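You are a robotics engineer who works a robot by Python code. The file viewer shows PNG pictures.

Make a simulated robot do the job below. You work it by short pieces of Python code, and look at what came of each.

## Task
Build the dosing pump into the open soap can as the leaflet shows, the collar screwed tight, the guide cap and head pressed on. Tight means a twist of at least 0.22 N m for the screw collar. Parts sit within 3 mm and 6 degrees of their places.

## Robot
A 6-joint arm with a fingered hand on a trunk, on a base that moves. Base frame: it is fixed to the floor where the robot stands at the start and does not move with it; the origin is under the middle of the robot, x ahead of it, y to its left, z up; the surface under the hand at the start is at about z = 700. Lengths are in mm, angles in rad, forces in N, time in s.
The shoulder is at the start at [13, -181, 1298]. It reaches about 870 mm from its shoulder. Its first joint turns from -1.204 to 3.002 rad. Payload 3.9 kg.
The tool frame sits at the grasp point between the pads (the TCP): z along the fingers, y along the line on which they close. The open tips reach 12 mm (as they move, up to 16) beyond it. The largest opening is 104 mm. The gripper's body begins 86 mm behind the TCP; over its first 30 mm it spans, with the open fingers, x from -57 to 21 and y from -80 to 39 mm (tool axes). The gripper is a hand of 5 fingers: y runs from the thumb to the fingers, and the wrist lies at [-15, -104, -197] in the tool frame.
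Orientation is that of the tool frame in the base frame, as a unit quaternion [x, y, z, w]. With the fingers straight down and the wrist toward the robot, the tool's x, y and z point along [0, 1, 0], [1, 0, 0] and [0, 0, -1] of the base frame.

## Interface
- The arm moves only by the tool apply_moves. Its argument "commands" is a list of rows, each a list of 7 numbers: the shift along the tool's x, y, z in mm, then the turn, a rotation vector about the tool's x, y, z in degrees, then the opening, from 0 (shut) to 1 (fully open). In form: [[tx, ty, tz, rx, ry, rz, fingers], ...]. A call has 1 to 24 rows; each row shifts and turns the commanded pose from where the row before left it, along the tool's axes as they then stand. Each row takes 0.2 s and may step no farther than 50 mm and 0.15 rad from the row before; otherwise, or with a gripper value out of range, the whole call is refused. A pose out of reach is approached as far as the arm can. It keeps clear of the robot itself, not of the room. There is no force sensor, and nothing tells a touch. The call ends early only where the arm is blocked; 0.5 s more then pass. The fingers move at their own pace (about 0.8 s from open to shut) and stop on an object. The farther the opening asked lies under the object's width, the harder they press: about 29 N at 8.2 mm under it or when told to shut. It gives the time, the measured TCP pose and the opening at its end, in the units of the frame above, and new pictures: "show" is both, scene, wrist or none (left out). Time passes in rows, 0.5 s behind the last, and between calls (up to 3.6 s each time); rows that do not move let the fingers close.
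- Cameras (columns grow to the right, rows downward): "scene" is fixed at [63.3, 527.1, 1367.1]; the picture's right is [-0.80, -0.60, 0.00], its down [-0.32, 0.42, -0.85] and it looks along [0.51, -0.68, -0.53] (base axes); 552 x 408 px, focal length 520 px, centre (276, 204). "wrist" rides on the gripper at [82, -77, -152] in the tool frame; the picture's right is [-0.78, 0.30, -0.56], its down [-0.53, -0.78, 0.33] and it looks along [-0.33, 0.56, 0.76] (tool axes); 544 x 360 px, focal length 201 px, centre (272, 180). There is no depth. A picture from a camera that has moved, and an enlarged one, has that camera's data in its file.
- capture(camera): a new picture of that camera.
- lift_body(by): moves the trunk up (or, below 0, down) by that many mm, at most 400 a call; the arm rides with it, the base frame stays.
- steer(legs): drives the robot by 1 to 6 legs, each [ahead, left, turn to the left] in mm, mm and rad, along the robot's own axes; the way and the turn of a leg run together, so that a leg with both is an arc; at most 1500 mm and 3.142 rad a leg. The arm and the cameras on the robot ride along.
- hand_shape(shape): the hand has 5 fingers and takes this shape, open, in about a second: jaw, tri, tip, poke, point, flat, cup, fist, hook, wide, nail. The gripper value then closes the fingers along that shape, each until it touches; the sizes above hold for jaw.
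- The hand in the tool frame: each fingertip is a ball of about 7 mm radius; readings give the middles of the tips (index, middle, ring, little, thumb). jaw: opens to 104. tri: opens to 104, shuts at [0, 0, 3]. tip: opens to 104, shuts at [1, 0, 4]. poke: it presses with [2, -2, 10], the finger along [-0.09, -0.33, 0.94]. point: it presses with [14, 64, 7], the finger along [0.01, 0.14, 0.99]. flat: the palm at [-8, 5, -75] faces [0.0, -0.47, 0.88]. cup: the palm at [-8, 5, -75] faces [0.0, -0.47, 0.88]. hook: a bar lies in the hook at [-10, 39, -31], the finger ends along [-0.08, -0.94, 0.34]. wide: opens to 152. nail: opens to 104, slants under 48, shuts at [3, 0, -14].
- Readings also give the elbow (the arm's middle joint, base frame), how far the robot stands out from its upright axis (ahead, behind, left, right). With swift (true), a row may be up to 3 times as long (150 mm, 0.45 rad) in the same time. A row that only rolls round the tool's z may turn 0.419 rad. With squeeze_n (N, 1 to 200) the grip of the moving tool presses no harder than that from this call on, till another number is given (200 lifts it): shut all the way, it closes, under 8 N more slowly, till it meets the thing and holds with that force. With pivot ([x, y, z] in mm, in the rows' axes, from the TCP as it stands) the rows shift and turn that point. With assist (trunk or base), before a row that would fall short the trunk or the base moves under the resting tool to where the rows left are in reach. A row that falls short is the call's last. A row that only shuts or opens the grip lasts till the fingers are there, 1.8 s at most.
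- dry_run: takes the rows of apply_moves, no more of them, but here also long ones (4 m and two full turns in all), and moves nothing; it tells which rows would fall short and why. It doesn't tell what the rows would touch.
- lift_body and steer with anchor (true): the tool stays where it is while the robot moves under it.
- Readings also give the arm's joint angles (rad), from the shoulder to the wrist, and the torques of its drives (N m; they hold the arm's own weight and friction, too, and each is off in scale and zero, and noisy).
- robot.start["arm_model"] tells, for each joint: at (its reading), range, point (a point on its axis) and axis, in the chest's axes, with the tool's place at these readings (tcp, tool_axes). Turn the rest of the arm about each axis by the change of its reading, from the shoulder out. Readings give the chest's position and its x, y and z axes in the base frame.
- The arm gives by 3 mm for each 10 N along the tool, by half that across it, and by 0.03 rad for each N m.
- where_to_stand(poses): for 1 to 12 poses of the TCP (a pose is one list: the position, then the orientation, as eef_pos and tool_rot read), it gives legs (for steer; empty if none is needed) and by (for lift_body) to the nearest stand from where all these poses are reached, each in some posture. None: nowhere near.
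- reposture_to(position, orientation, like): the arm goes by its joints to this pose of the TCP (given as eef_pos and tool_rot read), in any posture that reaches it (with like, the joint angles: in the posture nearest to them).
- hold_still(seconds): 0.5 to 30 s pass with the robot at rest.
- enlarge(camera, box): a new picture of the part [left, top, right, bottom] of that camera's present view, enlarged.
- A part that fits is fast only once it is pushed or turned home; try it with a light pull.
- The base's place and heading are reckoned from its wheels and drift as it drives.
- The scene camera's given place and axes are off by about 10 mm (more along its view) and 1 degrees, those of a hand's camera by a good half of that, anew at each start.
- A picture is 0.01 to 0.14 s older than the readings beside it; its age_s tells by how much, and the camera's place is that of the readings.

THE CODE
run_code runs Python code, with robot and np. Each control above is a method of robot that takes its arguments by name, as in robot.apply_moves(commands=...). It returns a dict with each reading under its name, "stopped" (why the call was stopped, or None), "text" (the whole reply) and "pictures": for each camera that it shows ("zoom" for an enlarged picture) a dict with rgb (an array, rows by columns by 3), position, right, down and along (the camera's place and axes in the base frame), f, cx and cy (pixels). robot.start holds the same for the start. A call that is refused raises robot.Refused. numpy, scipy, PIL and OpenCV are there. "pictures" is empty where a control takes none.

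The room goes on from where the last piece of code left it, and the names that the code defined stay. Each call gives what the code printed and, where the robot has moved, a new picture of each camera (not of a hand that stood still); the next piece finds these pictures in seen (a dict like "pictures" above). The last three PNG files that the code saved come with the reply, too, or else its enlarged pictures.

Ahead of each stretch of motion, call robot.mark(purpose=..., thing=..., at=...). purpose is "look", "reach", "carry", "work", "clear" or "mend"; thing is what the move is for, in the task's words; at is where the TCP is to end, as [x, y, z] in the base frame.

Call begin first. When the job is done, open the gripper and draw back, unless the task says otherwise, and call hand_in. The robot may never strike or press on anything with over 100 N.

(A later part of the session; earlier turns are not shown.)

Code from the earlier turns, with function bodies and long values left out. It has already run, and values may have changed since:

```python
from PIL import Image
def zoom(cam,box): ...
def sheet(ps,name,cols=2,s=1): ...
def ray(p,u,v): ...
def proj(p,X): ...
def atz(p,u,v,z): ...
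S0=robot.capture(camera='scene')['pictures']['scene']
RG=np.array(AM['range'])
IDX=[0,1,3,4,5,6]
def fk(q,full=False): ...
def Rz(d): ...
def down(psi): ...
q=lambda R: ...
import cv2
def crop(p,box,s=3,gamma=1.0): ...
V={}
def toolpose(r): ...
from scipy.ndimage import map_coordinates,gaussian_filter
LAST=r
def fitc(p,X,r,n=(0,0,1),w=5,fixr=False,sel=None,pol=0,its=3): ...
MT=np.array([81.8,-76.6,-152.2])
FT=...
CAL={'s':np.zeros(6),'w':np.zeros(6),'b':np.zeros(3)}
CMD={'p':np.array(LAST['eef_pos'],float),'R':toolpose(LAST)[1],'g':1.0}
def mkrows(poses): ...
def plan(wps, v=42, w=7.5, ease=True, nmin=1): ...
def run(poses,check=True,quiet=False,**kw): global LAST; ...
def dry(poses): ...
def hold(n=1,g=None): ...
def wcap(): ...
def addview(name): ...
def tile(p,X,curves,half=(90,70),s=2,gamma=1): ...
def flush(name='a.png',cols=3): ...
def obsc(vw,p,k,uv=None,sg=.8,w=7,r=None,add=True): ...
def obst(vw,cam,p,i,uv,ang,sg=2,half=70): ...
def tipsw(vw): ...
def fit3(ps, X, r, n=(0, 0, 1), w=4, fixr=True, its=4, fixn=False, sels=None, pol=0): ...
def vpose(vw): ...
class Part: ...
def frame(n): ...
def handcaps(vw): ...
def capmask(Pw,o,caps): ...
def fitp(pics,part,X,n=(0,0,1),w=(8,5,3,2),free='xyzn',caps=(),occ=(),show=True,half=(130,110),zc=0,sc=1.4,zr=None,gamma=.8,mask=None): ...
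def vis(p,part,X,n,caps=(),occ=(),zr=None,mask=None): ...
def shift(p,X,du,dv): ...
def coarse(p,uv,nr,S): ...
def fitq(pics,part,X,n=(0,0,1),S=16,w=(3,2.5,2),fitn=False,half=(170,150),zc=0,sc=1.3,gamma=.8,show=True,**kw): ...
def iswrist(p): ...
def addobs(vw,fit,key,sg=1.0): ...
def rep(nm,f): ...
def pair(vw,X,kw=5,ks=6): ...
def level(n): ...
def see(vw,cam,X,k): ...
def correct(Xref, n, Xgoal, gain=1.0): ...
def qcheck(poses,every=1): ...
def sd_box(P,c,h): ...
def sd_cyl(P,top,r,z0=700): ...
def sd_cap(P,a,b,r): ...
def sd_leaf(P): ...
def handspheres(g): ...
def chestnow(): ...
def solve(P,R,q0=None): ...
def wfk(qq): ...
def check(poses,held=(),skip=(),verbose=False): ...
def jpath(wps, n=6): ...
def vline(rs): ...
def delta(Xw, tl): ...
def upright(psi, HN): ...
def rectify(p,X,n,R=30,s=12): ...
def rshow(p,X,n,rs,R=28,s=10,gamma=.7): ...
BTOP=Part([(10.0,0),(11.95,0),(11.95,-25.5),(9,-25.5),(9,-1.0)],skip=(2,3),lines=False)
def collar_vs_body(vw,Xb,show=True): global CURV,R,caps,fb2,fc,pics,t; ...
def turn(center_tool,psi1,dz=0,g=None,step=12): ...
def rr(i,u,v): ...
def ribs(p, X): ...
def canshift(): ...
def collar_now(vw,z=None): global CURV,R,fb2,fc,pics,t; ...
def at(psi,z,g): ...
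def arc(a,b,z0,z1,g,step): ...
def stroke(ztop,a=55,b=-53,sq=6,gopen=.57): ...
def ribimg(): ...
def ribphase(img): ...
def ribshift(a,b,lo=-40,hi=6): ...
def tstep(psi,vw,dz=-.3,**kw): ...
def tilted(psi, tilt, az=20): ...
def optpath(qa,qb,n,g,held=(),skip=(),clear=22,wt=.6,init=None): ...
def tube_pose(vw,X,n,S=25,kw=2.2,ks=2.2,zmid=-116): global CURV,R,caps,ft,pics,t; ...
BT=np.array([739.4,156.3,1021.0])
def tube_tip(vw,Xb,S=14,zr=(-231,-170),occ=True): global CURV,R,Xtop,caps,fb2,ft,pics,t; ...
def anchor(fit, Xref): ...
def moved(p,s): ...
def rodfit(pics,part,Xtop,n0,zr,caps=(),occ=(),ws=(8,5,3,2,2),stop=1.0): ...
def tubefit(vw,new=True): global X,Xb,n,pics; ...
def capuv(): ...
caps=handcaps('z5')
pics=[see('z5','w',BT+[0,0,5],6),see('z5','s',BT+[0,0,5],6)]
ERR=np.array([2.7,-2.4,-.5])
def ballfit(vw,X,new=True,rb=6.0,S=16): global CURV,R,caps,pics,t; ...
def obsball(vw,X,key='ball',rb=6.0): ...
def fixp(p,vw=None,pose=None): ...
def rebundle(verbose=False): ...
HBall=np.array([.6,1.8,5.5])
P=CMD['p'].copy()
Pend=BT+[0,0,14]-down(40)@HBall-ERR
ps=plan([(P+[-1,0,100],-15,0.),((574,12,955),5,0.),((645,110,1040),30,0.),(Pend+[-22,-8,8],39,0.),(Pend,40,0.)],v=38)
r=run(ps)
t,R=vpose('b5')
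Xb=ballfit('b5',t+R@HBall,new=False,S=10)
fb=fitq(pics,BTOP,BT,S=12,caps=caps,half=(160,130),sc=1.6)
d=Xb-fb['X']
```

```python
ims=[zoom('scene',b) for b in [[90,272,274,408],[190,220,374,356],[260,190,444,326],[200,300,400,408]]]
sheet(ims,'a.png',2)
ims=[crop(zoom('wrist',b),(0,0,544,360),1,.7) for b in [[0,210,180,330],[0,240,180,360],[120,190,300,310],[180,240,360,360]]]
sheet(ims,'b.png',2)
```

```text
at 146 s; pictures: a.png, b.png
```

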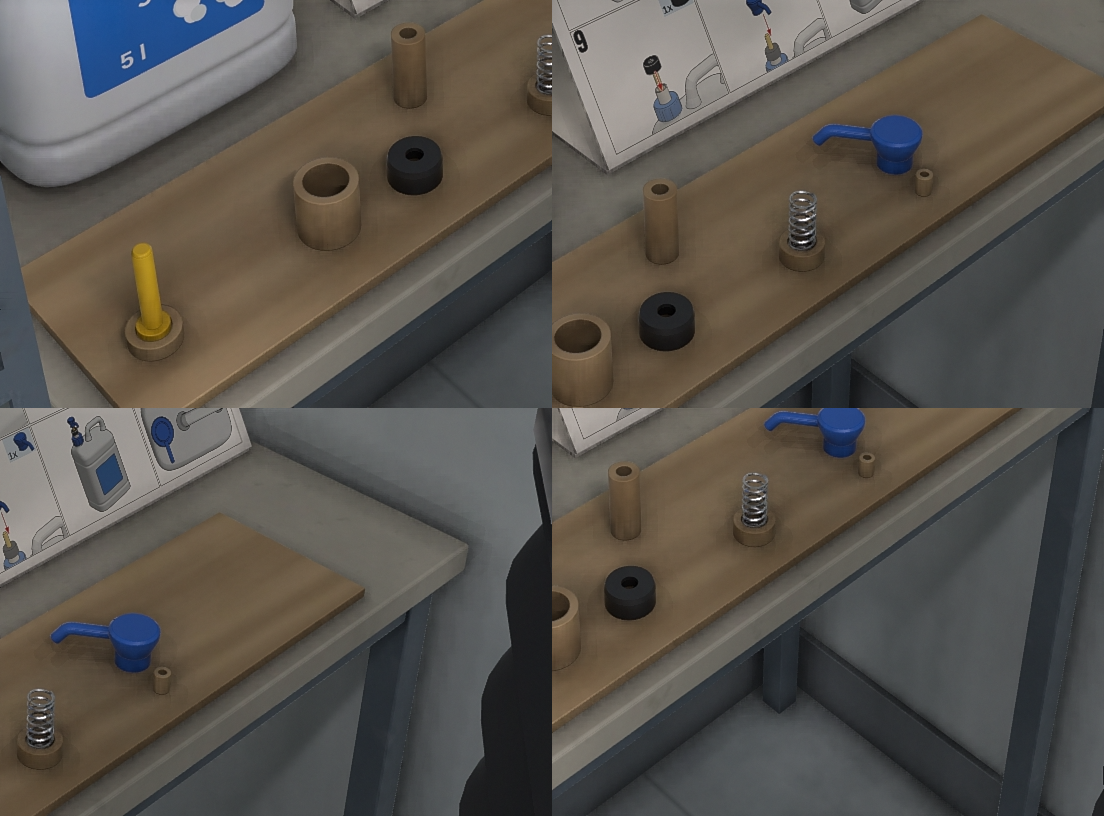

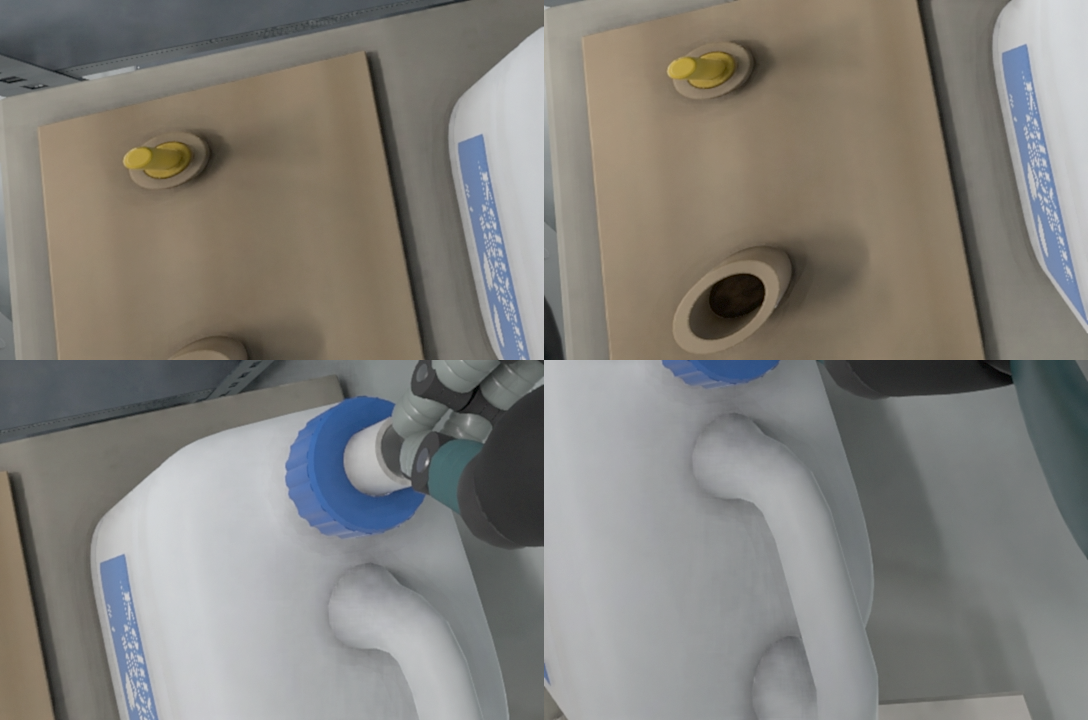

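```python
wn=wcap();a=V['b5']['w']['rgb'].astype(float);b=wn['rgb'].astype(float)
d=gaussian_filter(np.abs(a-b).mean(2),1);print(d.max(),np.unravel_index(d.argmax(),d.shape))
sheet([crop(V['b5']['w'],(0,0,544,360),2,.7),{'rgb':np.repeat(np.clip(cv2.resize(d,None,fx=2,fy=2)*12,0,255)[...,None],3,2)}],'a.png',1)
sn=robot.capture(camera='scene')['pictures']['scene']
d=gaussian_filter(np.abs(sn['rgb'].astype(float)-S0['rgb']).mean(2),.8)
sheet([crop(sn,(0,0,552,408),2,.7),{'rgb':np.repeat(np.clip(cv2.resize(d,None,fx=2,fy=2)*8,0,255)[...,None],3,2)}],'b.png',1)
print(LAST['text'])
```

```text
17.54798823550241 (np.int64(0), np.int64(401))
time_s: 144.2
eef_pos: [736.9, 154.1, 1040.2]
tool_rot: [0.424, 0.906, -0.003, 0.001]
finger_gap: 0.2
shape: tri
fingertips: [[8.2, 5.7, 3.6], [-9.3, 3.9, 3.7], [-25.5, -7.0, -57.3], [-36.1, -7.7, -62.2], [0.1, -4.9, 2.6]]
joint angles: [0.77, 0.147, 0.0, 1.286, 0.262, -1.429, -0.222]
joint torques: [25.91, 2.11, 0.06, 7.2, -0.5, 1.0, 0.04]
elbow: [377.5, 13.2, 1131.8]
joints allow a turn about the tool's z of: [1.745, -0.873]
trunk travel left (down, up): [-450.0, 8.0]
robot x, y, heading: [41.0, 88.3, 0.494]
stands out: [690.0, 325.0, 284.0, 350.0]
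chest position: [18.4, 75.8, 1346.0]
chest axes: [[0.8788, 0.4772, -0.002], [-0.4772, 0.8788, 0.0023], [0.0029, -0.001, 1.0]]
at 146 s; pictures: a.png, b.png
```

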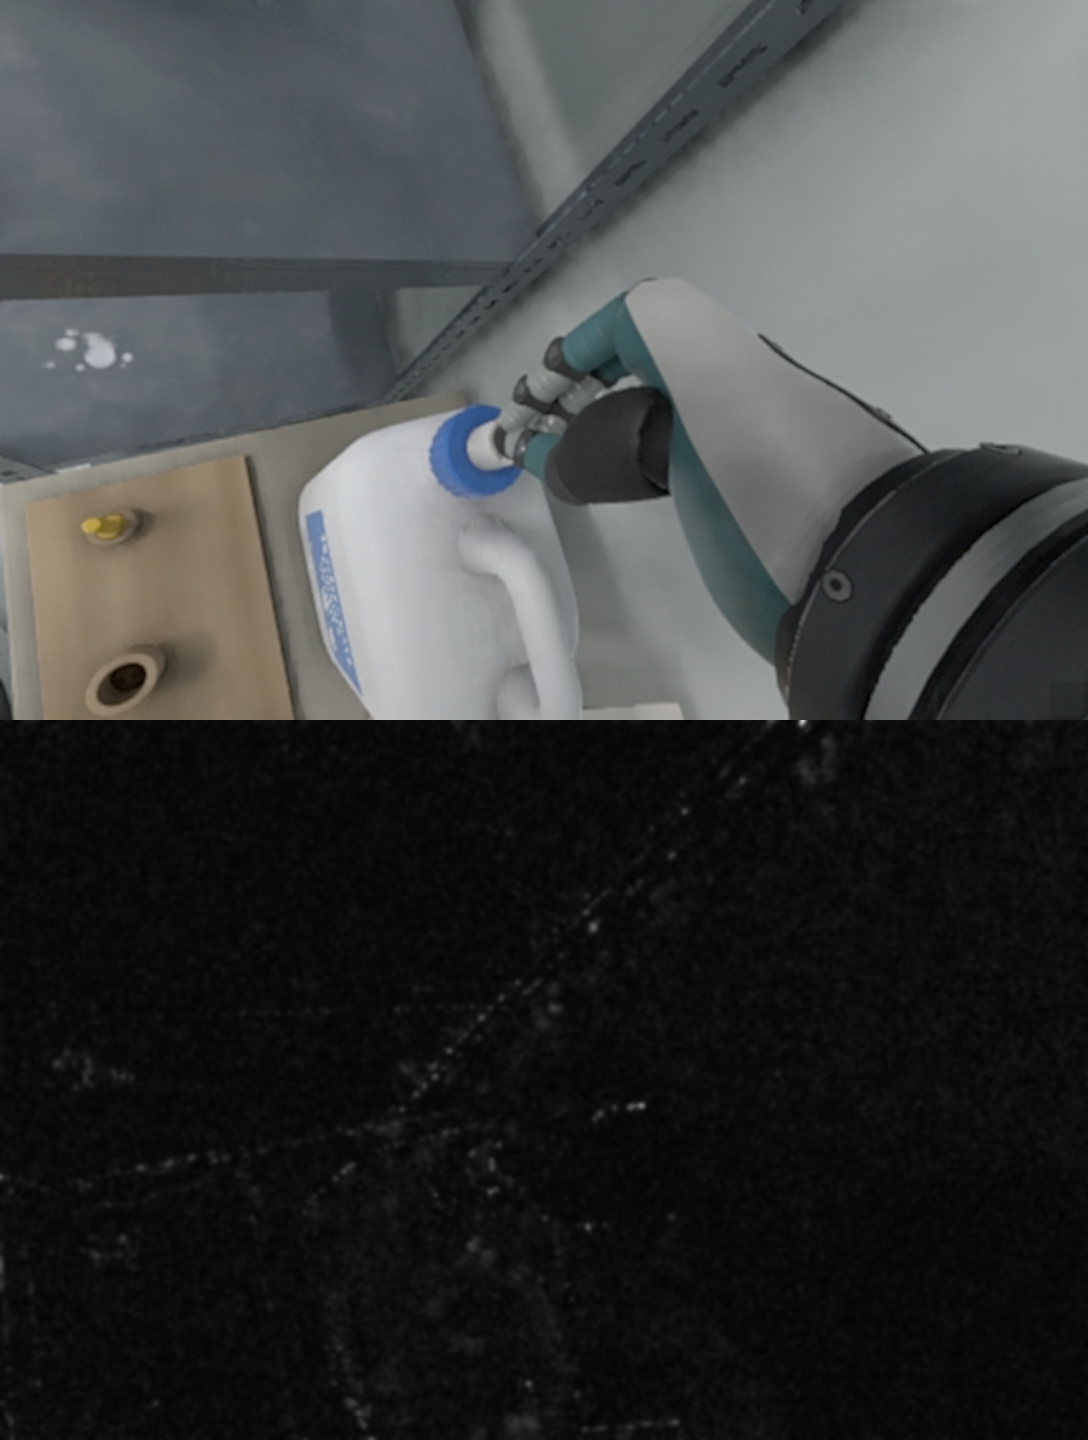

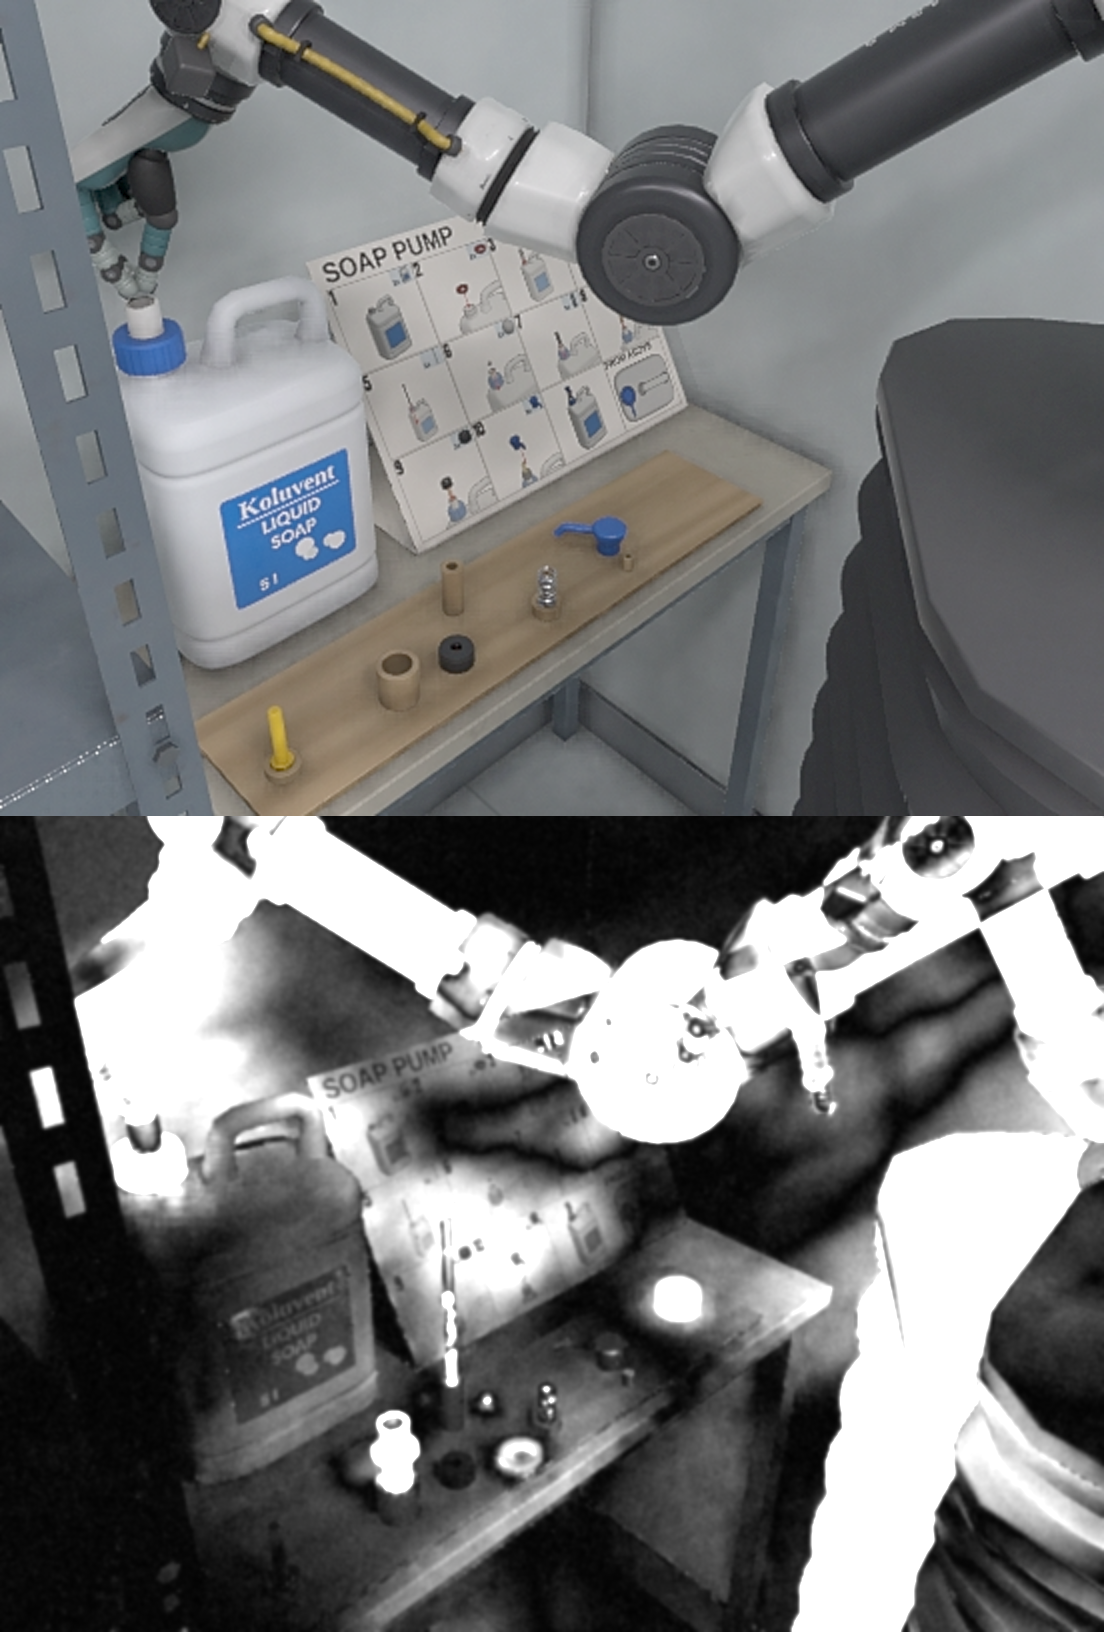

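```python
ERR=np.array([2.2,-2.4,-1.0])
camT=MT+CAL['w'][:3]
Rl=down(-10);Pl=np.r_[BT[:2],1215]-Rl@camT-ERR
robot.mark(purpose='mend',thing='ball',at=[float(x) for x in Pl.round()])
ps=plan([(CMD['p']+[8,-14,16],33,.22),(Pl,Rl,.22)],v=35)
check([(a+ERR,b,c) for a,b,c in ps]);dry(ps)
r=run(ps,squeeze_n=5)
wb=addview('L1')
p=see('L1','w',BT+[0,0,-40],6)
sheet([crop(p,(172,90,372,270),4,.5)],'b.png',1)
sheet([crop(V['L1']['w'],(0,0,544,360),2,.7)],'a.png',1)
```

```text
9 rows; unreachable 0 margin [ 0.56 89.77] max dq 0.11 {'neck': (17, 0)}
9 rows; dry: every row is in reach
fingertips at the last pose, as now bent (base frame): [[807.0, 74.0, 1054.0], [802.0, 58.0, 1054.0], [791.0, 44.0, 1122.0], [788.0, 32.0, 1127.0], [797.0, 68.0, 1055.0]]
t 149.3 cmd [ 798.26   69.83 1058.75] err [ 2.64 -1.63 -1.25] rot err [-0.06  0.25  0.02] yaw -10.0 gap 22.2 stopped None
 tips [8.4, 19.1, 4.5] [-9.1, 19.2, 3.7] [-0.4, -19.0, 2.9] q [0.888, 0.169, 0.0, 1.021, -0.23, -1.365, 0.553] tau [27.49, 1.56, 0.04, 7.11, -0.83, 0.79, 0.04] chest [18.8, 75.5, 1346.0]
cam-tool [-0.41  1.91  0.3 ] view-cmd [ 2.44 -0.67 -1.1 ]
at 149 s; pictures: scene, wrist, b.png, a.png
```

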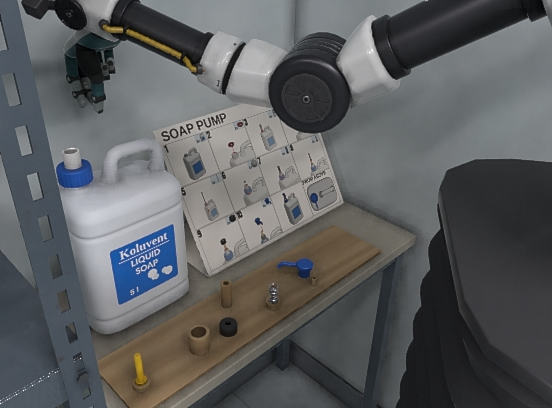

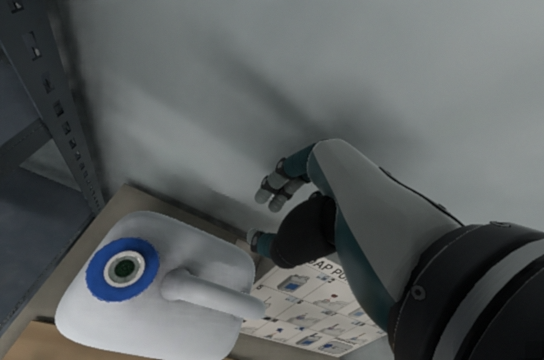

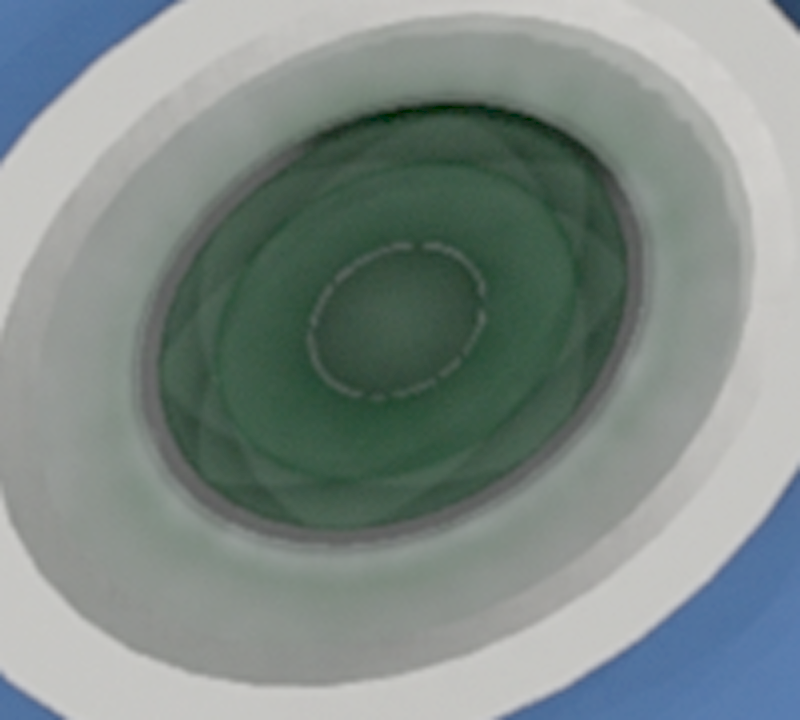

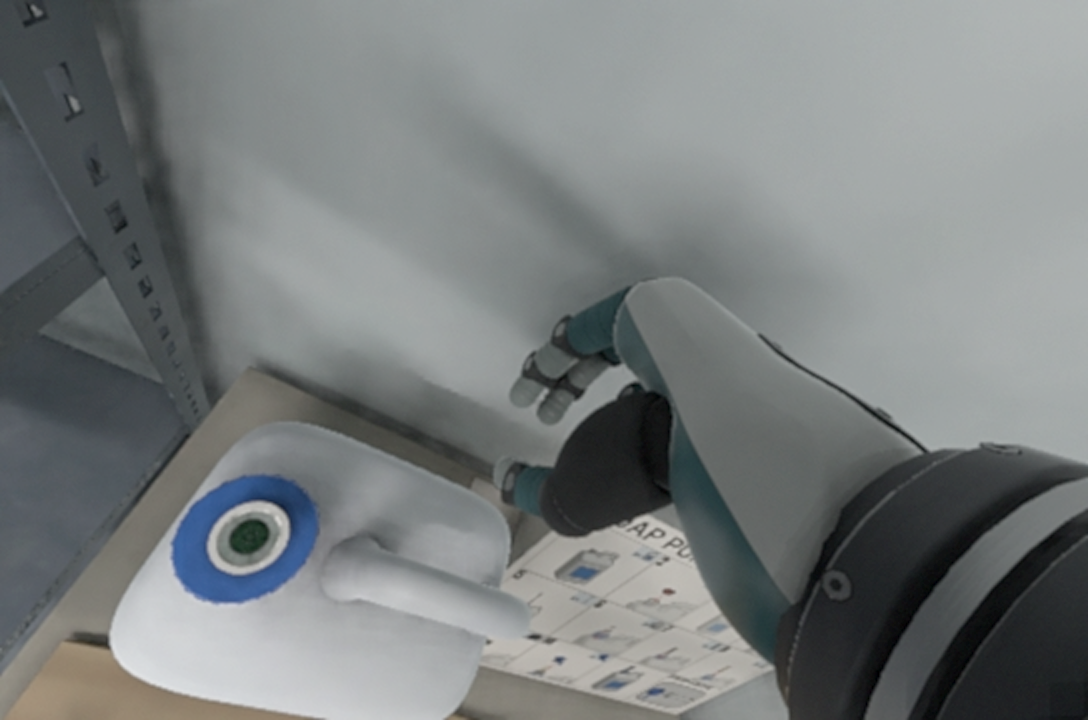

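```python
ims=[crop(zoom('wrist',b),(0,0,544,360),1,.6) for b in [[80,170,216,260],[180,200,316,290],[0,230,136,320],[220,270,356,360],[0,270,136,360],[0,140,136,230]]]
sheet(ims,'a.png',2)
p=see('L1','w',BT+[0,0,-40],6)
fb=fitq([p],BTOP,BT,S=14,show=False);o,d=ray(p,*fb['uv'][0])
for z in (950,955,960,965,970):
    Xg=atz(p,172+394/4,90+320/4,z);print(z,fitc(p,Xg,8.0,w=4)[1:])
```

```text
950 (np.float64(8.53077400117259), 0.17438401429481298, 90)
955 (np.float64(8.371629942107274), 0.1468297126412722, 90)
960 (np.float64(8.218213247914827), 0.15265099689997313, 90)
965 (np.float64(8.071198760364261), 0.19761875689479885, 90)
970 (np.float64(7.934740251485711), 0.21560750072328028, 90)
at 149 s; pictures: a.png
```

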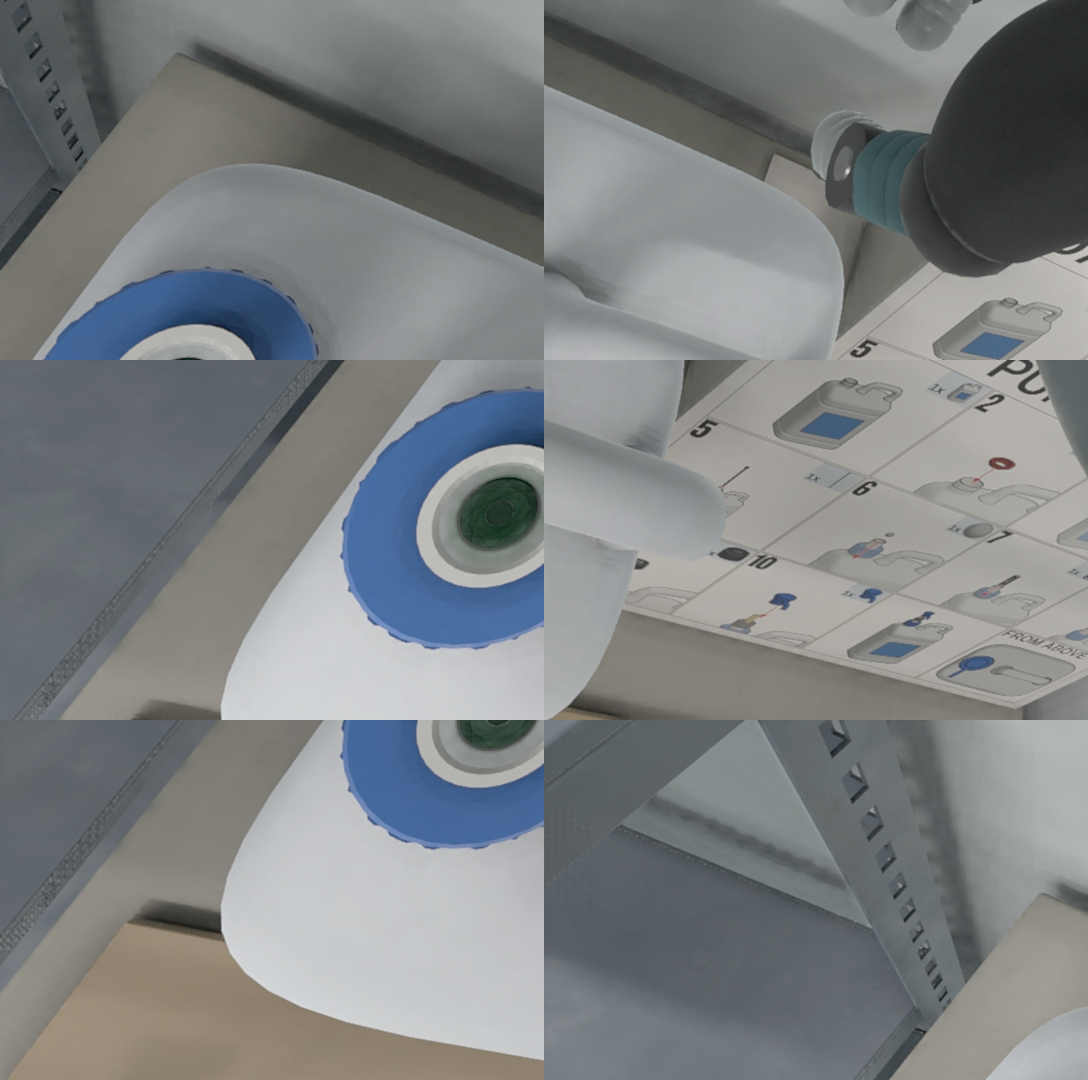

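```python
Pl=np.array([511.4,107.1,1039.6])-ERR
robot.mark(purpose='mend',thing='ball',at=[511,107,1040])
ps=plan([((680,80,1062),8,.22),(Pl,28.3,.22)],v=45)
check([(a+ERR,b,c) for a,b,c in ps])
r=run(ps)
wb=addview('L2')
def mosaic(cam,box,k):
    Wd,H=(552,408) if cam=='scene' else (544,360);w,h=Wd//k,H//k;rows=[]
    for y in range(box[1],box[3],h):
        row=[]
        for x in range(box[0],box[2],w):
            x_=min(x,Wd-w);y_=min(y,H-h);p=zoom(cam,[x_,y_,x_+w,y_+h]);row.append(p['rgb'])
        rows.append(np.hstack(row))
    return np.vstack(rows)
M=mosaic('wrist',(0,90,272,360),4)
Image.fromarray((255*(M/255.)**.7).astype(np.uint8)).save('a.png')
```

```text
9 rows; unreachable 0 margin [ 0.22 68.95] max dq 0.25 {}
t 152.1 cmd [ 509.2  109.5 1040.6] err [ 5.  -2.7  0.6] rot err [-0.06 -0.1  -0.05] yaw 28.2 gap 22.2 stopped None
 tips [8.4, 19.1, 4.5] [-9.1, 19.2, 3.7] [-0.4, -19.0, 2.9] q [0.197, -0.115, 0.0, 2.246, -0.11, -1.792, -0.073] tau [14.17, -0.83, -0.35, 5.42, -0.44, 1.11, 0.03] chest [18.0, 74.2, 1346.9]
cam-tool [ 0.22  0.01 -0.32] view-cmd [ 5.11 -2.69  0.44]
at 152 s; pictures: scene, wrist, a.png
```

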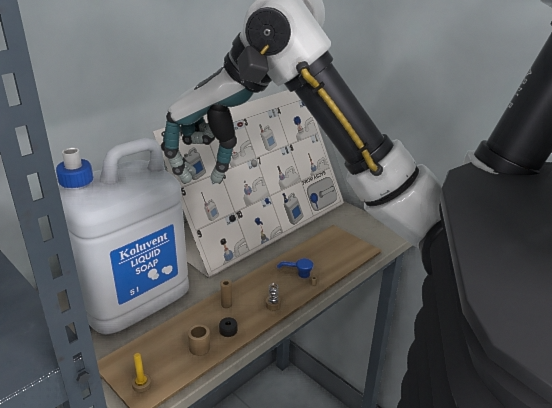

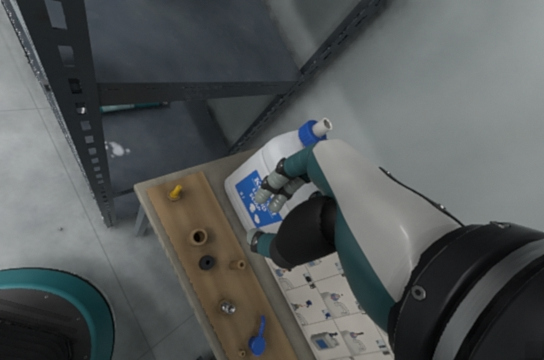

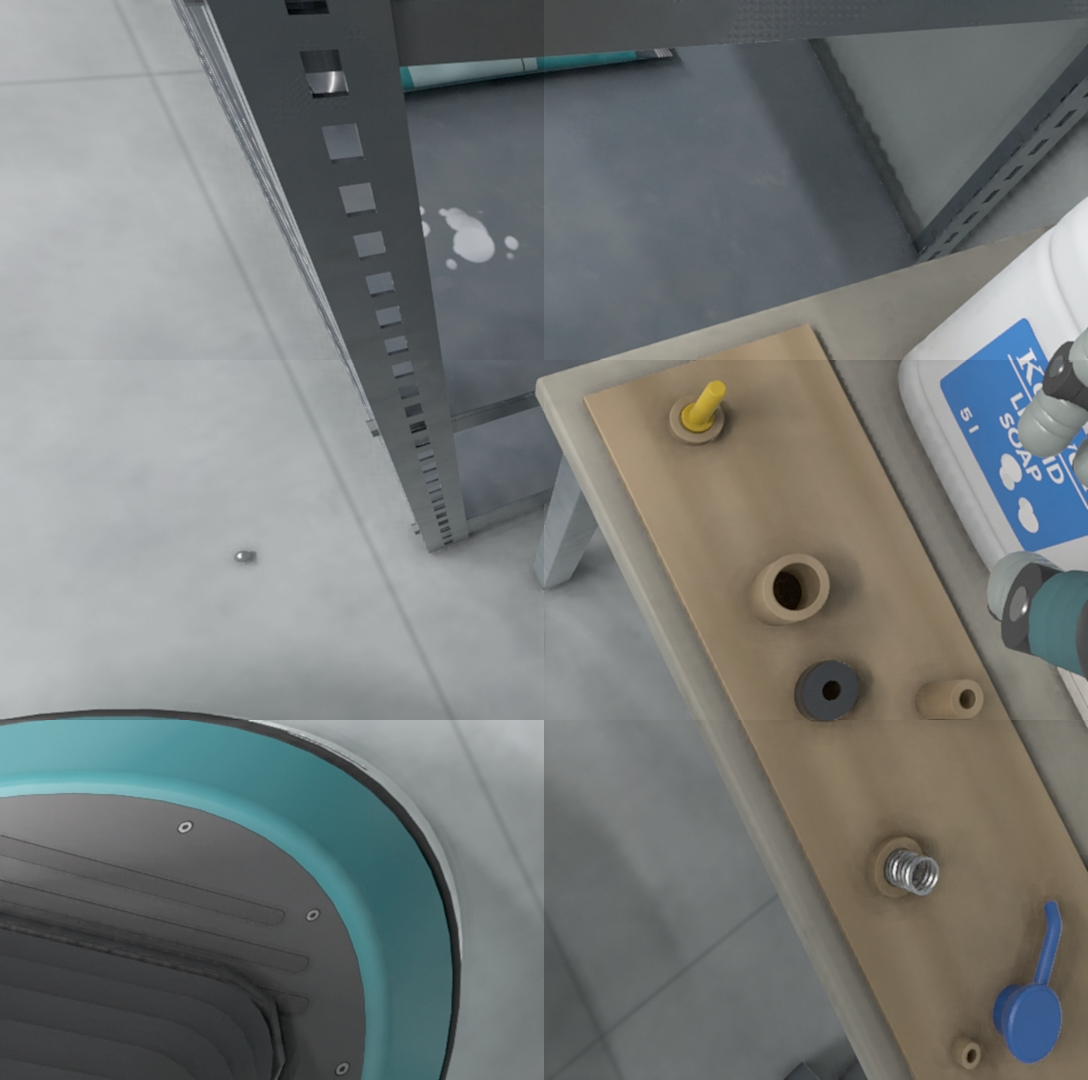

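```python
p=fixp(zoom('wrist',[16,199,106,259]),'L2')
sheet([crop(p,(200,120,344,240),5,.8)],'a.png',1)
BF=atz(fixp(V['L2']['w'],'L2'),60.8,229,6);print(BF)
for z in (12,60,150):
  for psi in (0,60,90,120):
    w=robot.where_to_stand(poses=[[float(BF[0]),float(BF[1]),z]+q(down(psi))]);print(z,psi,w['text'].replace('\n',' '))
```

```text
[324.13 417.21   6.  ]
12 0 legs: None by: None
12 60 legs: None by: None
12 90 legs: None by: None
12 120 legs: None by: None
60 0 legs: None by: None
60 60 legs: None by: None
60 90 legs: None by: None
60 120 legs: None by: None
150 0 legs: [[150.0, 375.0, 0.0], [0.0, 0.0, 0.262]] by: -400.0
150 60 legs: [[75.0, 300.0, 0.0], [0.0, 0.0, 0.262]] by: -400.0
150 90 legs: [[75.0, 225.0, 0.0], [0.0, 0.0, 0.262]] by: -400.0
150 120 legs: [[75.0, 150.0, 0.0], [0.0, 0.0, 0.524]] by: -400.0
at 152 s; pictures: scene, wrist, a.png
```

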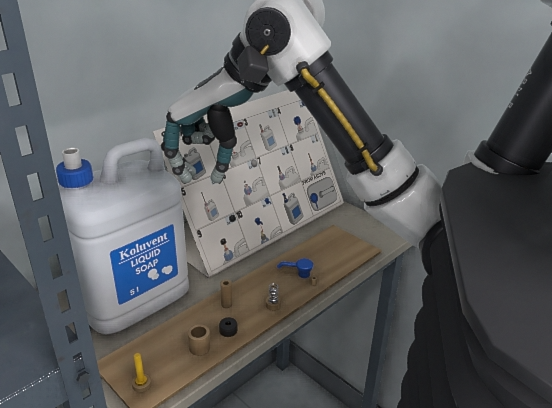

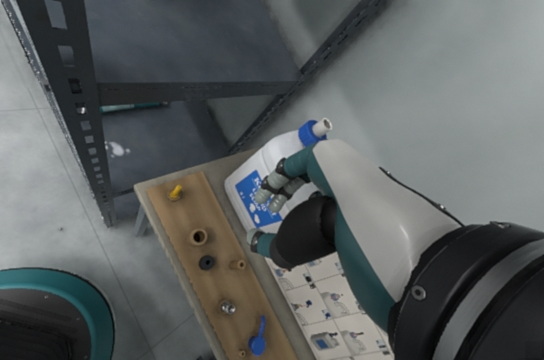

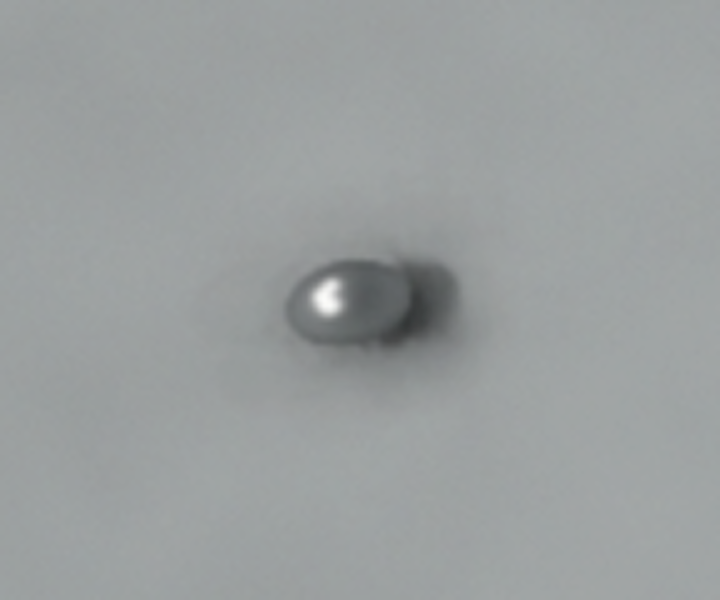

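```python
from scipy.optimize import minimize
def lowest(tool_pt,zc,rmin,seed=0):
    rng=np.random.default_rng(seed);best=None
    for _ in range(25):
        x0=rng.uniform(RG[IDX,0],RG[IDX,1])*.5;x0[2]=.3
        def pos(x):
            qq=np.zeros(7);qq[IDX]=x;p,R_=fk(qq);return p+R_@tool_pt+[-28,-2,zc],R_
        s=minimize(lambda x:pos(x)[0][2]/100,x0,bounds=RG[IDX],constraints=[{'type':'ineq','fun':lambda x:(np.hypot(*pos(x)[0][:2])-rmin)/100}],method='SLSQP')
        if s.success and (best is None or s.fun<best.fun): best=s
    p,R_=pos(best.x);return p,R_,best.x
for nm,tp in [('tcp',[0,0,0]),('pinch',[0,0,4]),('index open',[6,59,3]),('flat',[0,106,-19])]:
    for rmin in (0,300,330):
        p,R_,x=lowest(np.array(tp,float),896,rmin);print(nm,rmin,p.round(),'tool z',R_[:,2],'y',R_[:,1],x)
p,R_,x=lowest(np.array([0,0,4.]),896,310)
for z in (12,30,45,60,80,100,120):
    w=robot.where_to_stand(poses=[[float(BF[0]),float(BF[1]),z]+q(Rz(120)@R_)]);print(z,w['text'].replace('\n',' '))
```

```text
tcp 0 [  11. -180.   26.] tool z [-0.34 -0.24 -0.91] y [ 0.86  0.32 -0.41] [-0.09 -0.    0.33  1.57 -0.   -1.98]
tcp 300 [  19. -299.   34.] tool z [-0.33 -0.37 -0.87] y [ 0.86  0.27 -0.44] [-0.08  0.14  0.33  1.57 -0.   -1.98]
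tcp 330 [  21. -329.   39.] tool z [-0.33 -0.4  -0.86] y [ 0.86  0.26 -0.45] [-0.08  0.17  0.33  1.57 -0.   -1.98]
pinch 0 [  11. -180.   22.] tool z [-0.35 -0.23 -0.91] y [ 0.86  0.3  -0.4 ] [-0.09 -0.    0.34  1.57 -0.   -1.96]
pinch 300 [  19. -299.   30.] tool z [-0.34 -0.35 -0.87] y [ 0.86  0.26 -0.43] [-0.08  0.13  0.34  1.57 -0.   -1.96]
pinch 330 [  21. -329.   35.] tool z [-0.33 -0.38 -0.86] y [ 0.86  0.24 -0.44] [-0.08  0.17  0.34  1.57 -0.   -1.96]
index open 0 [  11. -180.   -8.] tool z [ 0.42 -0.54 -0.73] y [-0.22  0.72 -0.66] [-0.09 -0.    0.29  1.57 -0.    2.69]
index open 300 [  19. -299.    0.] tool z [ 0.43 -0.63 -0.65] y [-0.22  0.62 -0.75] [-0.08  0.13  0.29  1.57 -0.    2.69]
index open 330 [  21. -329.    5.] tool z [ 0.43 -0.65 -0.63] y [-0.22  0.6  -0.77] [-0.08  0.16  0.29  1.57 -0.    2.69]
flat 0 [  11. -180.  -27.] tool z [ 0.77 -0.14 -0.62] y [-0.59  0.19 -0.78] [-0.09 -0.    0.35  1.57 -0.    1.8 ]
flat 300 [  19. -299.  -19.] tool z [ 0.78 -0.21 -0.59] y [-0.59  0.08 -0.8 ] [-0.08  0.13  0.35  1.57 -0.    1.8 ]
flat 330 [  21. -329.  -15.] tool z [ 0.78 -0.22 -0.58] y [-0.59  0.05 -0.81] [-0.08  0.16  0.35  1.57 -0.    1.8 ]
12 legs: None by: None
30 legs: None by: None
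45 legs: None by: None
60 legs: None by: None
80 legs: None by: None
100 legs: [[75.0, 300.0, 0.0], [0.0, 0.0, 0.262]] by: -400.0
120 legs: [[75.0, 300.0, 0.0], [0.0, 0.0, 0.262]] by: -400.0
at 152 s; pictures: scene, wrist
```

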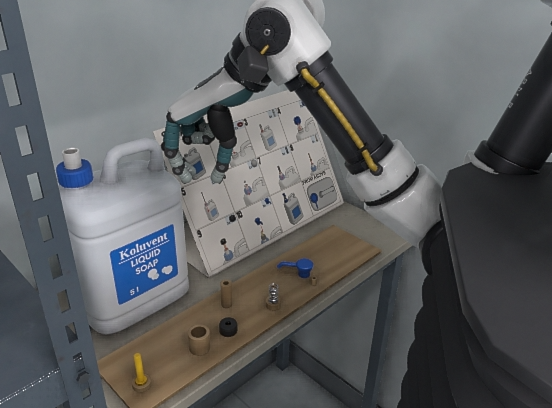

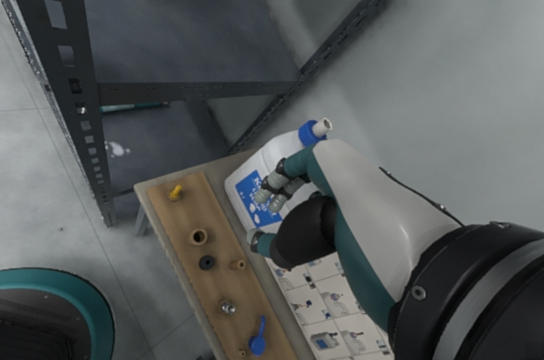

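```python
bx,by,bh=LAST['robot x, y, heading']
def rf(x,y,z): return np.r_[np.array([bx,by])+Rz(np.degrees(bh))[:2,:2]@[x,y],z]
Rdn=down(np.degrees(bh))
for x in (200,300,400,500,600):
    lo,hi=0,400;txt=''
    while hi-lo>4:
        z=(lo+hi)/2;w=robot.where_to_stand(poses=[[float(v) for v in rf(x,-230,z)]+q(Rdn)])
        if w['legs']==[]: hi=z;txt=w['by']
        else: lo=z
    print(x,hi,txt)
for z in (150,110,80,12):
    print(z,robot.dry_run(commands=mkrows([(rf(400,-230,z),Rdn,.22)]))['text'])
```

```text
200 400 
300 181.25 -400.0
400 400 
500 400 
600 400 
150 would fall short: row 1 (row 1: the arm would meet the robot's body; short by 857.0 mm and 0.0 rad; no clear posture reaches the last pose from here; with assist the robot looks for a place from which the rows are in reach)
fingertips at the last pose, as now bent (base frame): [[517.0, 87.0, 145.0], [526.0, 71.0, 145.0], [510.0, 45.0, 204.0], [515.0, 35.0, 211.0], [488.0, 61.0, 146.0]]
110 would fall short: row 1 (row 1: the arm would meet the robot's body; short by 897.0 mm and 0.0 rad; no clear posture reaches the last pose from here; with assist the robot looks for a place from which the rows are in reach)
fingertips at the last pose, as now bent (base frame): [[517.0, 87.0, 105.0], [526.0, 71.0, 105.0], [510.0, 45.0, 164.0], [515.0, 35.0, 171.0], [488.0, 61.0, 106.0]]
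80 would fall short: row 1 (row 1: the arm would meet the robot's body; short by 927.0 mm and 0.0 rad; no clear posture reaches the last pose from here; with assist the robot looks for a place from which the rows are in reach)
fingertips at the last pose, as now bent (base frame): [[517.0, 87.0, 75.0], [526.0, 71.0, 75.0], [510.0, 45.0, 134.0], [515.0, 35.0, 141.0], [488.0, 61.0, 76.0]]
12 would fall short: row 1 (row 1: the arm would meet the robot's body; short by 994.0 mm and 0.0 rad; no clear posture reaches the last pose from here; with assist the robot looks for a place from which the rows are in reach)
fingertips at the last pose, as now bent (base frame): [[517.0, 87.0, 7.0], [526.0, 71.0, 7.0], [510.0, 45.0, 66.0], [515.0, 35.0, 73.0], [488.0, 61.0, 8.0]]
at 152 s; pictures: scene, wrist
```

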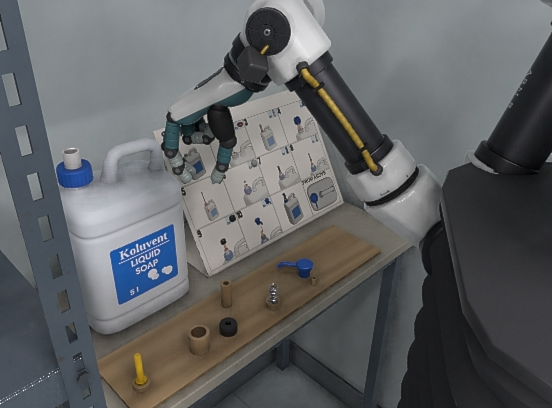

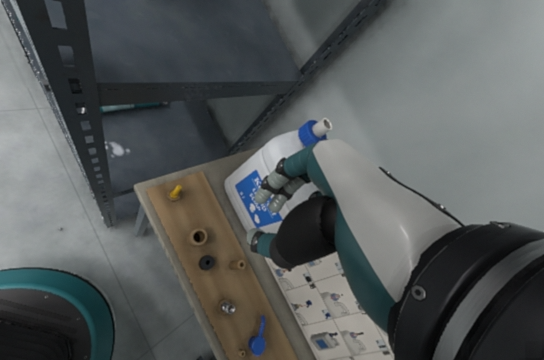

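```python
robot.mark(purpose='mend',thing='ball',at=[300,400,450])
ps=plan([(rf(370,-215,960),28.3,.22),(rf(305,-220,850),28.3,.22)],v=45)
check(ps);d=dry(ps)
if 'every row' in d['text']:
    r=run(ps);print(r['stands out'],r['elbow'])
    r=robot.steer(legs=[[0,0,1.05]]);print(r['text']);LAST=r
```

```text
7 rows; unreachable 0 margin [ 0.22 69.32] max dq 0.15 {}
7 rows; dry: would fall short: row 2, 3, 4, 5, 6, 7 (row 2: the arm would meet the robot's body; short by 36.0 mm and 0.0 rad; another posture of the arm reaches the last pose; with assist the robot looks for a place from which the rows are in reach)
fingertips at the last pose, as now bent (base frame): [[429.0, 53.0, 845.0], [437.0, 37.0, 845.0], [422.0, 11.0, 904.0], [426.0, 1.0, 911.0], [400.0, 27.0, 846.0]]
at 152 s; pictures: scene, wrist
```

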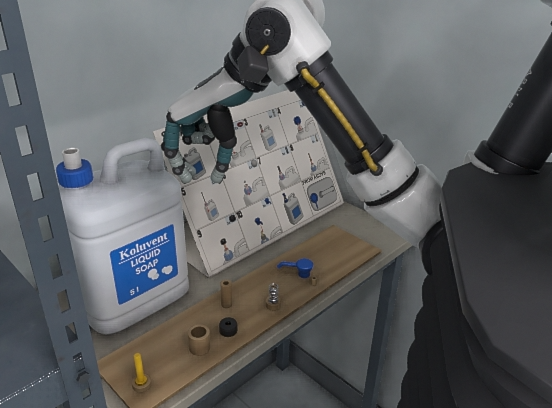

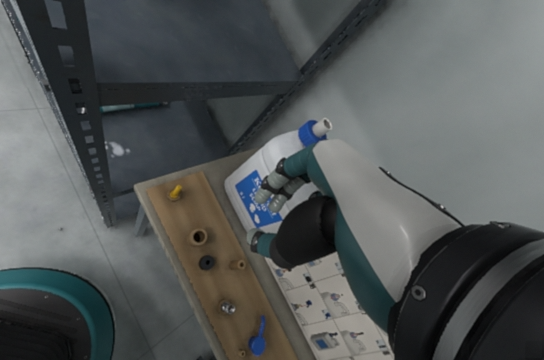

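```python
ps=plan([(rf(385,-250,970),28.3,.22),(rf(290,-275,860),28.3,.22)],v=45)
check(ps,verbose=True);d=dry(ps)
if 'every row' in d['text']:
    r=run(ps);print(r['stands out'],r['elbow'])
```

```text
0 [ 509.   96. 1025.] 28 tilt 0 [ 0.12 -0.06  2.26 -0.06 -1.74 -0.04] 0 [ 0.25 68.62]
1 [503.  67. 992.] 28 tilt 0 [-0.02  0.08  2.28  0.06 -1.61  0.06] 0 [ 0.24 67.23]
2 [495.  43. 958.] 28 tilt 0 [-0.15  0.19  2.27  0.13 -1.46  0.13] 0 [ 0.24 68.48]
3 [479.  20. 925.] 28 tilt 0 [-0.29  0.27  2.25  0.16 -1.3   0.18] 0 [ 0.26 71.12]
4 [456.   1. 893.] 28 tilt 0 [-0.42  0.3   2.23  0.15 -1.15  0.2 ] 0 [ 0.28 75.58]
5 [436. -12. 870.] 28 tilt 0 [-0.51  0.29  2.21  0.13 -1.04  0.21] 0 [ 0.31 80.31]
6 [427. -16. 860.] 28 tilt 0 [-0.54  0.29  2.19  0.12 -0.99  0.2 ] 0 [ 0.32 82.8 ]
7 rows; unreachable 0 margin [ 0.24 67.23] max dq 0.16 {}
7 rows; dry: every row is in reach
fingertips at the last pose, as now bent (base frame): [[442.0, -3.0, 856.0], [450.0, -18.0, 856.0], [435.0, -45.0, 915.0], [439.0, -55.0, 922.0], [412.0, -29.0, 857.0]]
t 154.6 cmd [426.72 -16.32 860.  ] err [ 3.78 -2.58 -0.8 ] rot err [-0.12 -0.2  -0.05] yaw 28.2 gap 22.2 stopped None
 tips [8.4, 19.1, 4.5] [-9.1, 19.2, 3.7] [-0.4, -19.0, 2.9] q [-0.532, 0.29, 0.0, 2.192, 0.124, -1.004, 0.202] tau [0.93, 2.22, -0.29, 6.75, -0.67, 0.9, -0.01] chest [16.1, 71.9, 1345.8]
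[347.0, 325.0, 284.0, 344.0] [63.5, -209.1, 1059.0]
at 155 s; pictures: scene, wrist
```

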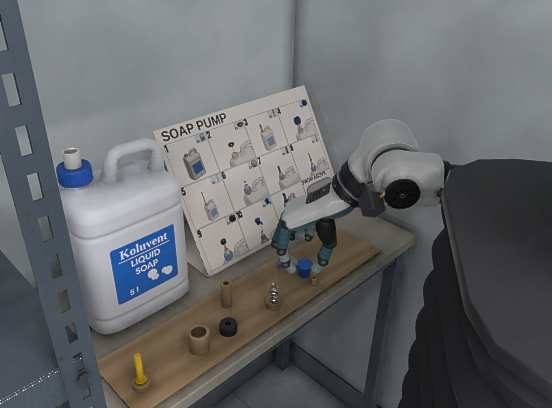

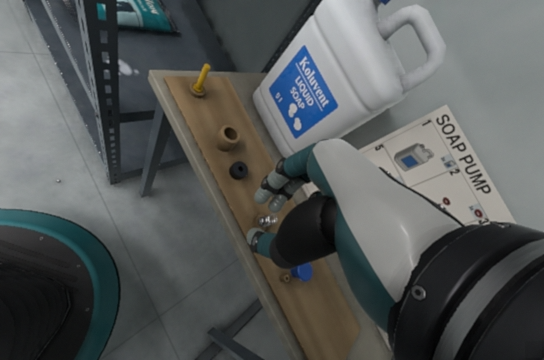

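```python
wb=addview('L3')
p3=see('L3','w',BF,6);p2=p
def blob(p,X,S=40):
    u,v=proj(p,X);g=np.asarray(p['rgb'],float).mean(2);hp=gaussian_filter(g,1.0)-gaussian_filter(g,4)
    l,t_=int(max(u-S,0)),int(max(v-S,0));w=hp[t_:int(v+S),l:int(u+S)];j,i=np.unravel_index(w.argmax(),w.shape);return l+i+.5,t_+j+.5
u3=blob(p3,BF);print(u3,atz(p3,u3[0]+3,u3[1],6),atz(p2,270,180.4,6))
r=robot.steer(legs=[[-50,0,1.05]]);print(r['text']);LAST=r
```

```text
cam-tool [-0.22  1.66 -0.41] view-cmd [ 3.67 -1.75 -1.01]
Traceback (most recent call last):
  File "code104", line 6, in <module>
    u3=blob(p3,BF);print(u3,atz(p3,u3[0]+3,u3[1],6),atz(p2,270,180.4,6))
                                                    ~~~^^^^^^^^^^^^^^^^
  File "code4", line 18, in atz
    o,d=ray(p,u,v);return o+d*(z-o[2])/d[2]
        ~~~^^^^^^^
  File "code4", line 5, in ray
    d=np.array(p['along'])+np.array(p['right'])*(u-p['cx'])/p['f']+np.array(p['down'])*(v-p['cy'])/p['f']
               ~^^^^^^^^^
IndexError: only integers, slices (`:`), ellipsis (`...`), numpy.newaxis (`None`) and integer or boolean arrays are valid indices
at 155 s; pictures: 494_zoom.png
```

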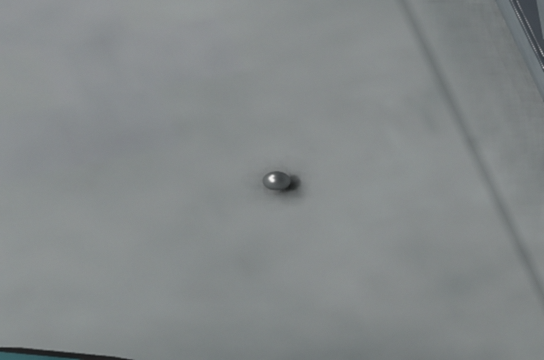

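```python
print(atz(p3,276.5,180.5,6))
r=robot.steer(legs=[[-50,0,1.05]]);print(r['text']);LAST=r
```

```text
[324.14 416.27   6.  ]
time_s: 157.5
eef_pos: [302.5, 336.2, 857.9]
tool_rot: [0.009, 1.0, 0.001, 0.002]
finger_gap: 22.2
shape: tri
fingertips: [[8.4, 19.1, 4.5], [-9.1, 19.2, 3.7], [-24.5, -6.9, -54.6], [-35.9, -7.9, -61.7], [-0.4, -19.0, 2.9]]
joint angles: [-0.531, 0.293, 0.0, 2.19, 0.126, -1.004, 0.204]
joint torques: [0.39, 2.31, -0.26, 7.23, -0.68, 1.12, 0.1]
elbow: [292.0, -80.2, 1060.1]
trunk travel left (down, up): [-450.0, 8.0]
robot x, y, heading: [18.7, 51.3, 1.553]
stands out: [347.0, 307.0, 284.0, 344.0]
chest position: [20.7, 17.3, 1346.2]
chest axes: [[0.0135, 0.9999, 0.0005], [-0.9999, 0.0135, 0.0026], [0.0026, -0.0006, 1.0]]
at 158 s; pictures: scene, wrist
```

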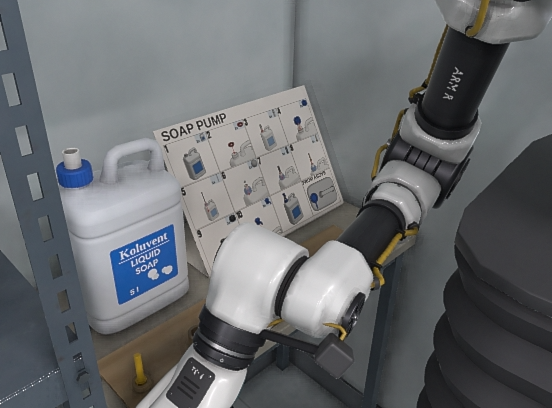

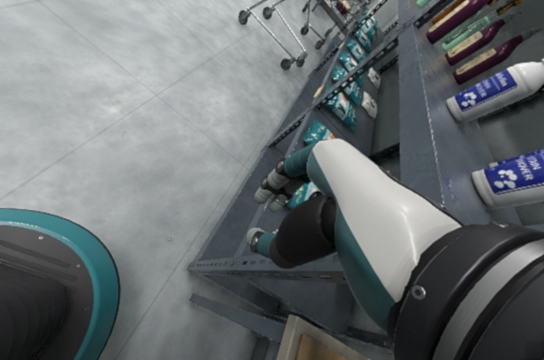

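```python
r=robot.lift_body(by=-400);print(r['text']);LAST=r
```

```text
time_s: 163.0
eef_pos: [303.8, 338.1, 459.6]
tool_rot: [0.009, 1.0, 0.002, 0.002]
finger_gap: 22.2
shape: tri
fingertips: [[8.4, 19.1, 4.5], [-9.1, 19.2, 3.7], [-24.5, -6.9, -54.6], [-35.9, -7.9, -61.7], [-0.4, -19.0, 2.9]]
joint angles: [-0.599, 0.536, 0.0, 2.431, -0.084, -0.773, 0.593]
joint torques: [-5.64, 1.94, -0.18, 6.41, -0.7, 0.84, 0.03]
elbow: [367.6, -67.4, 731.7]
trunk travel left (down, up): [-50.0, 408.0]
robot x, y, heading: [18.7, 51.3, 1.553]
stands out: [348.0, 307.0, 284.0, 425.0]
chest position: [20.1, 131.8, 921.8]
chest axes: [[0.0116, 0.9089, -0.4168], [-0.9999, 0.014, 0.0028], [0.0084, 0.4167, 0.909]]
at 163 s; pictures: scene, wrist
```

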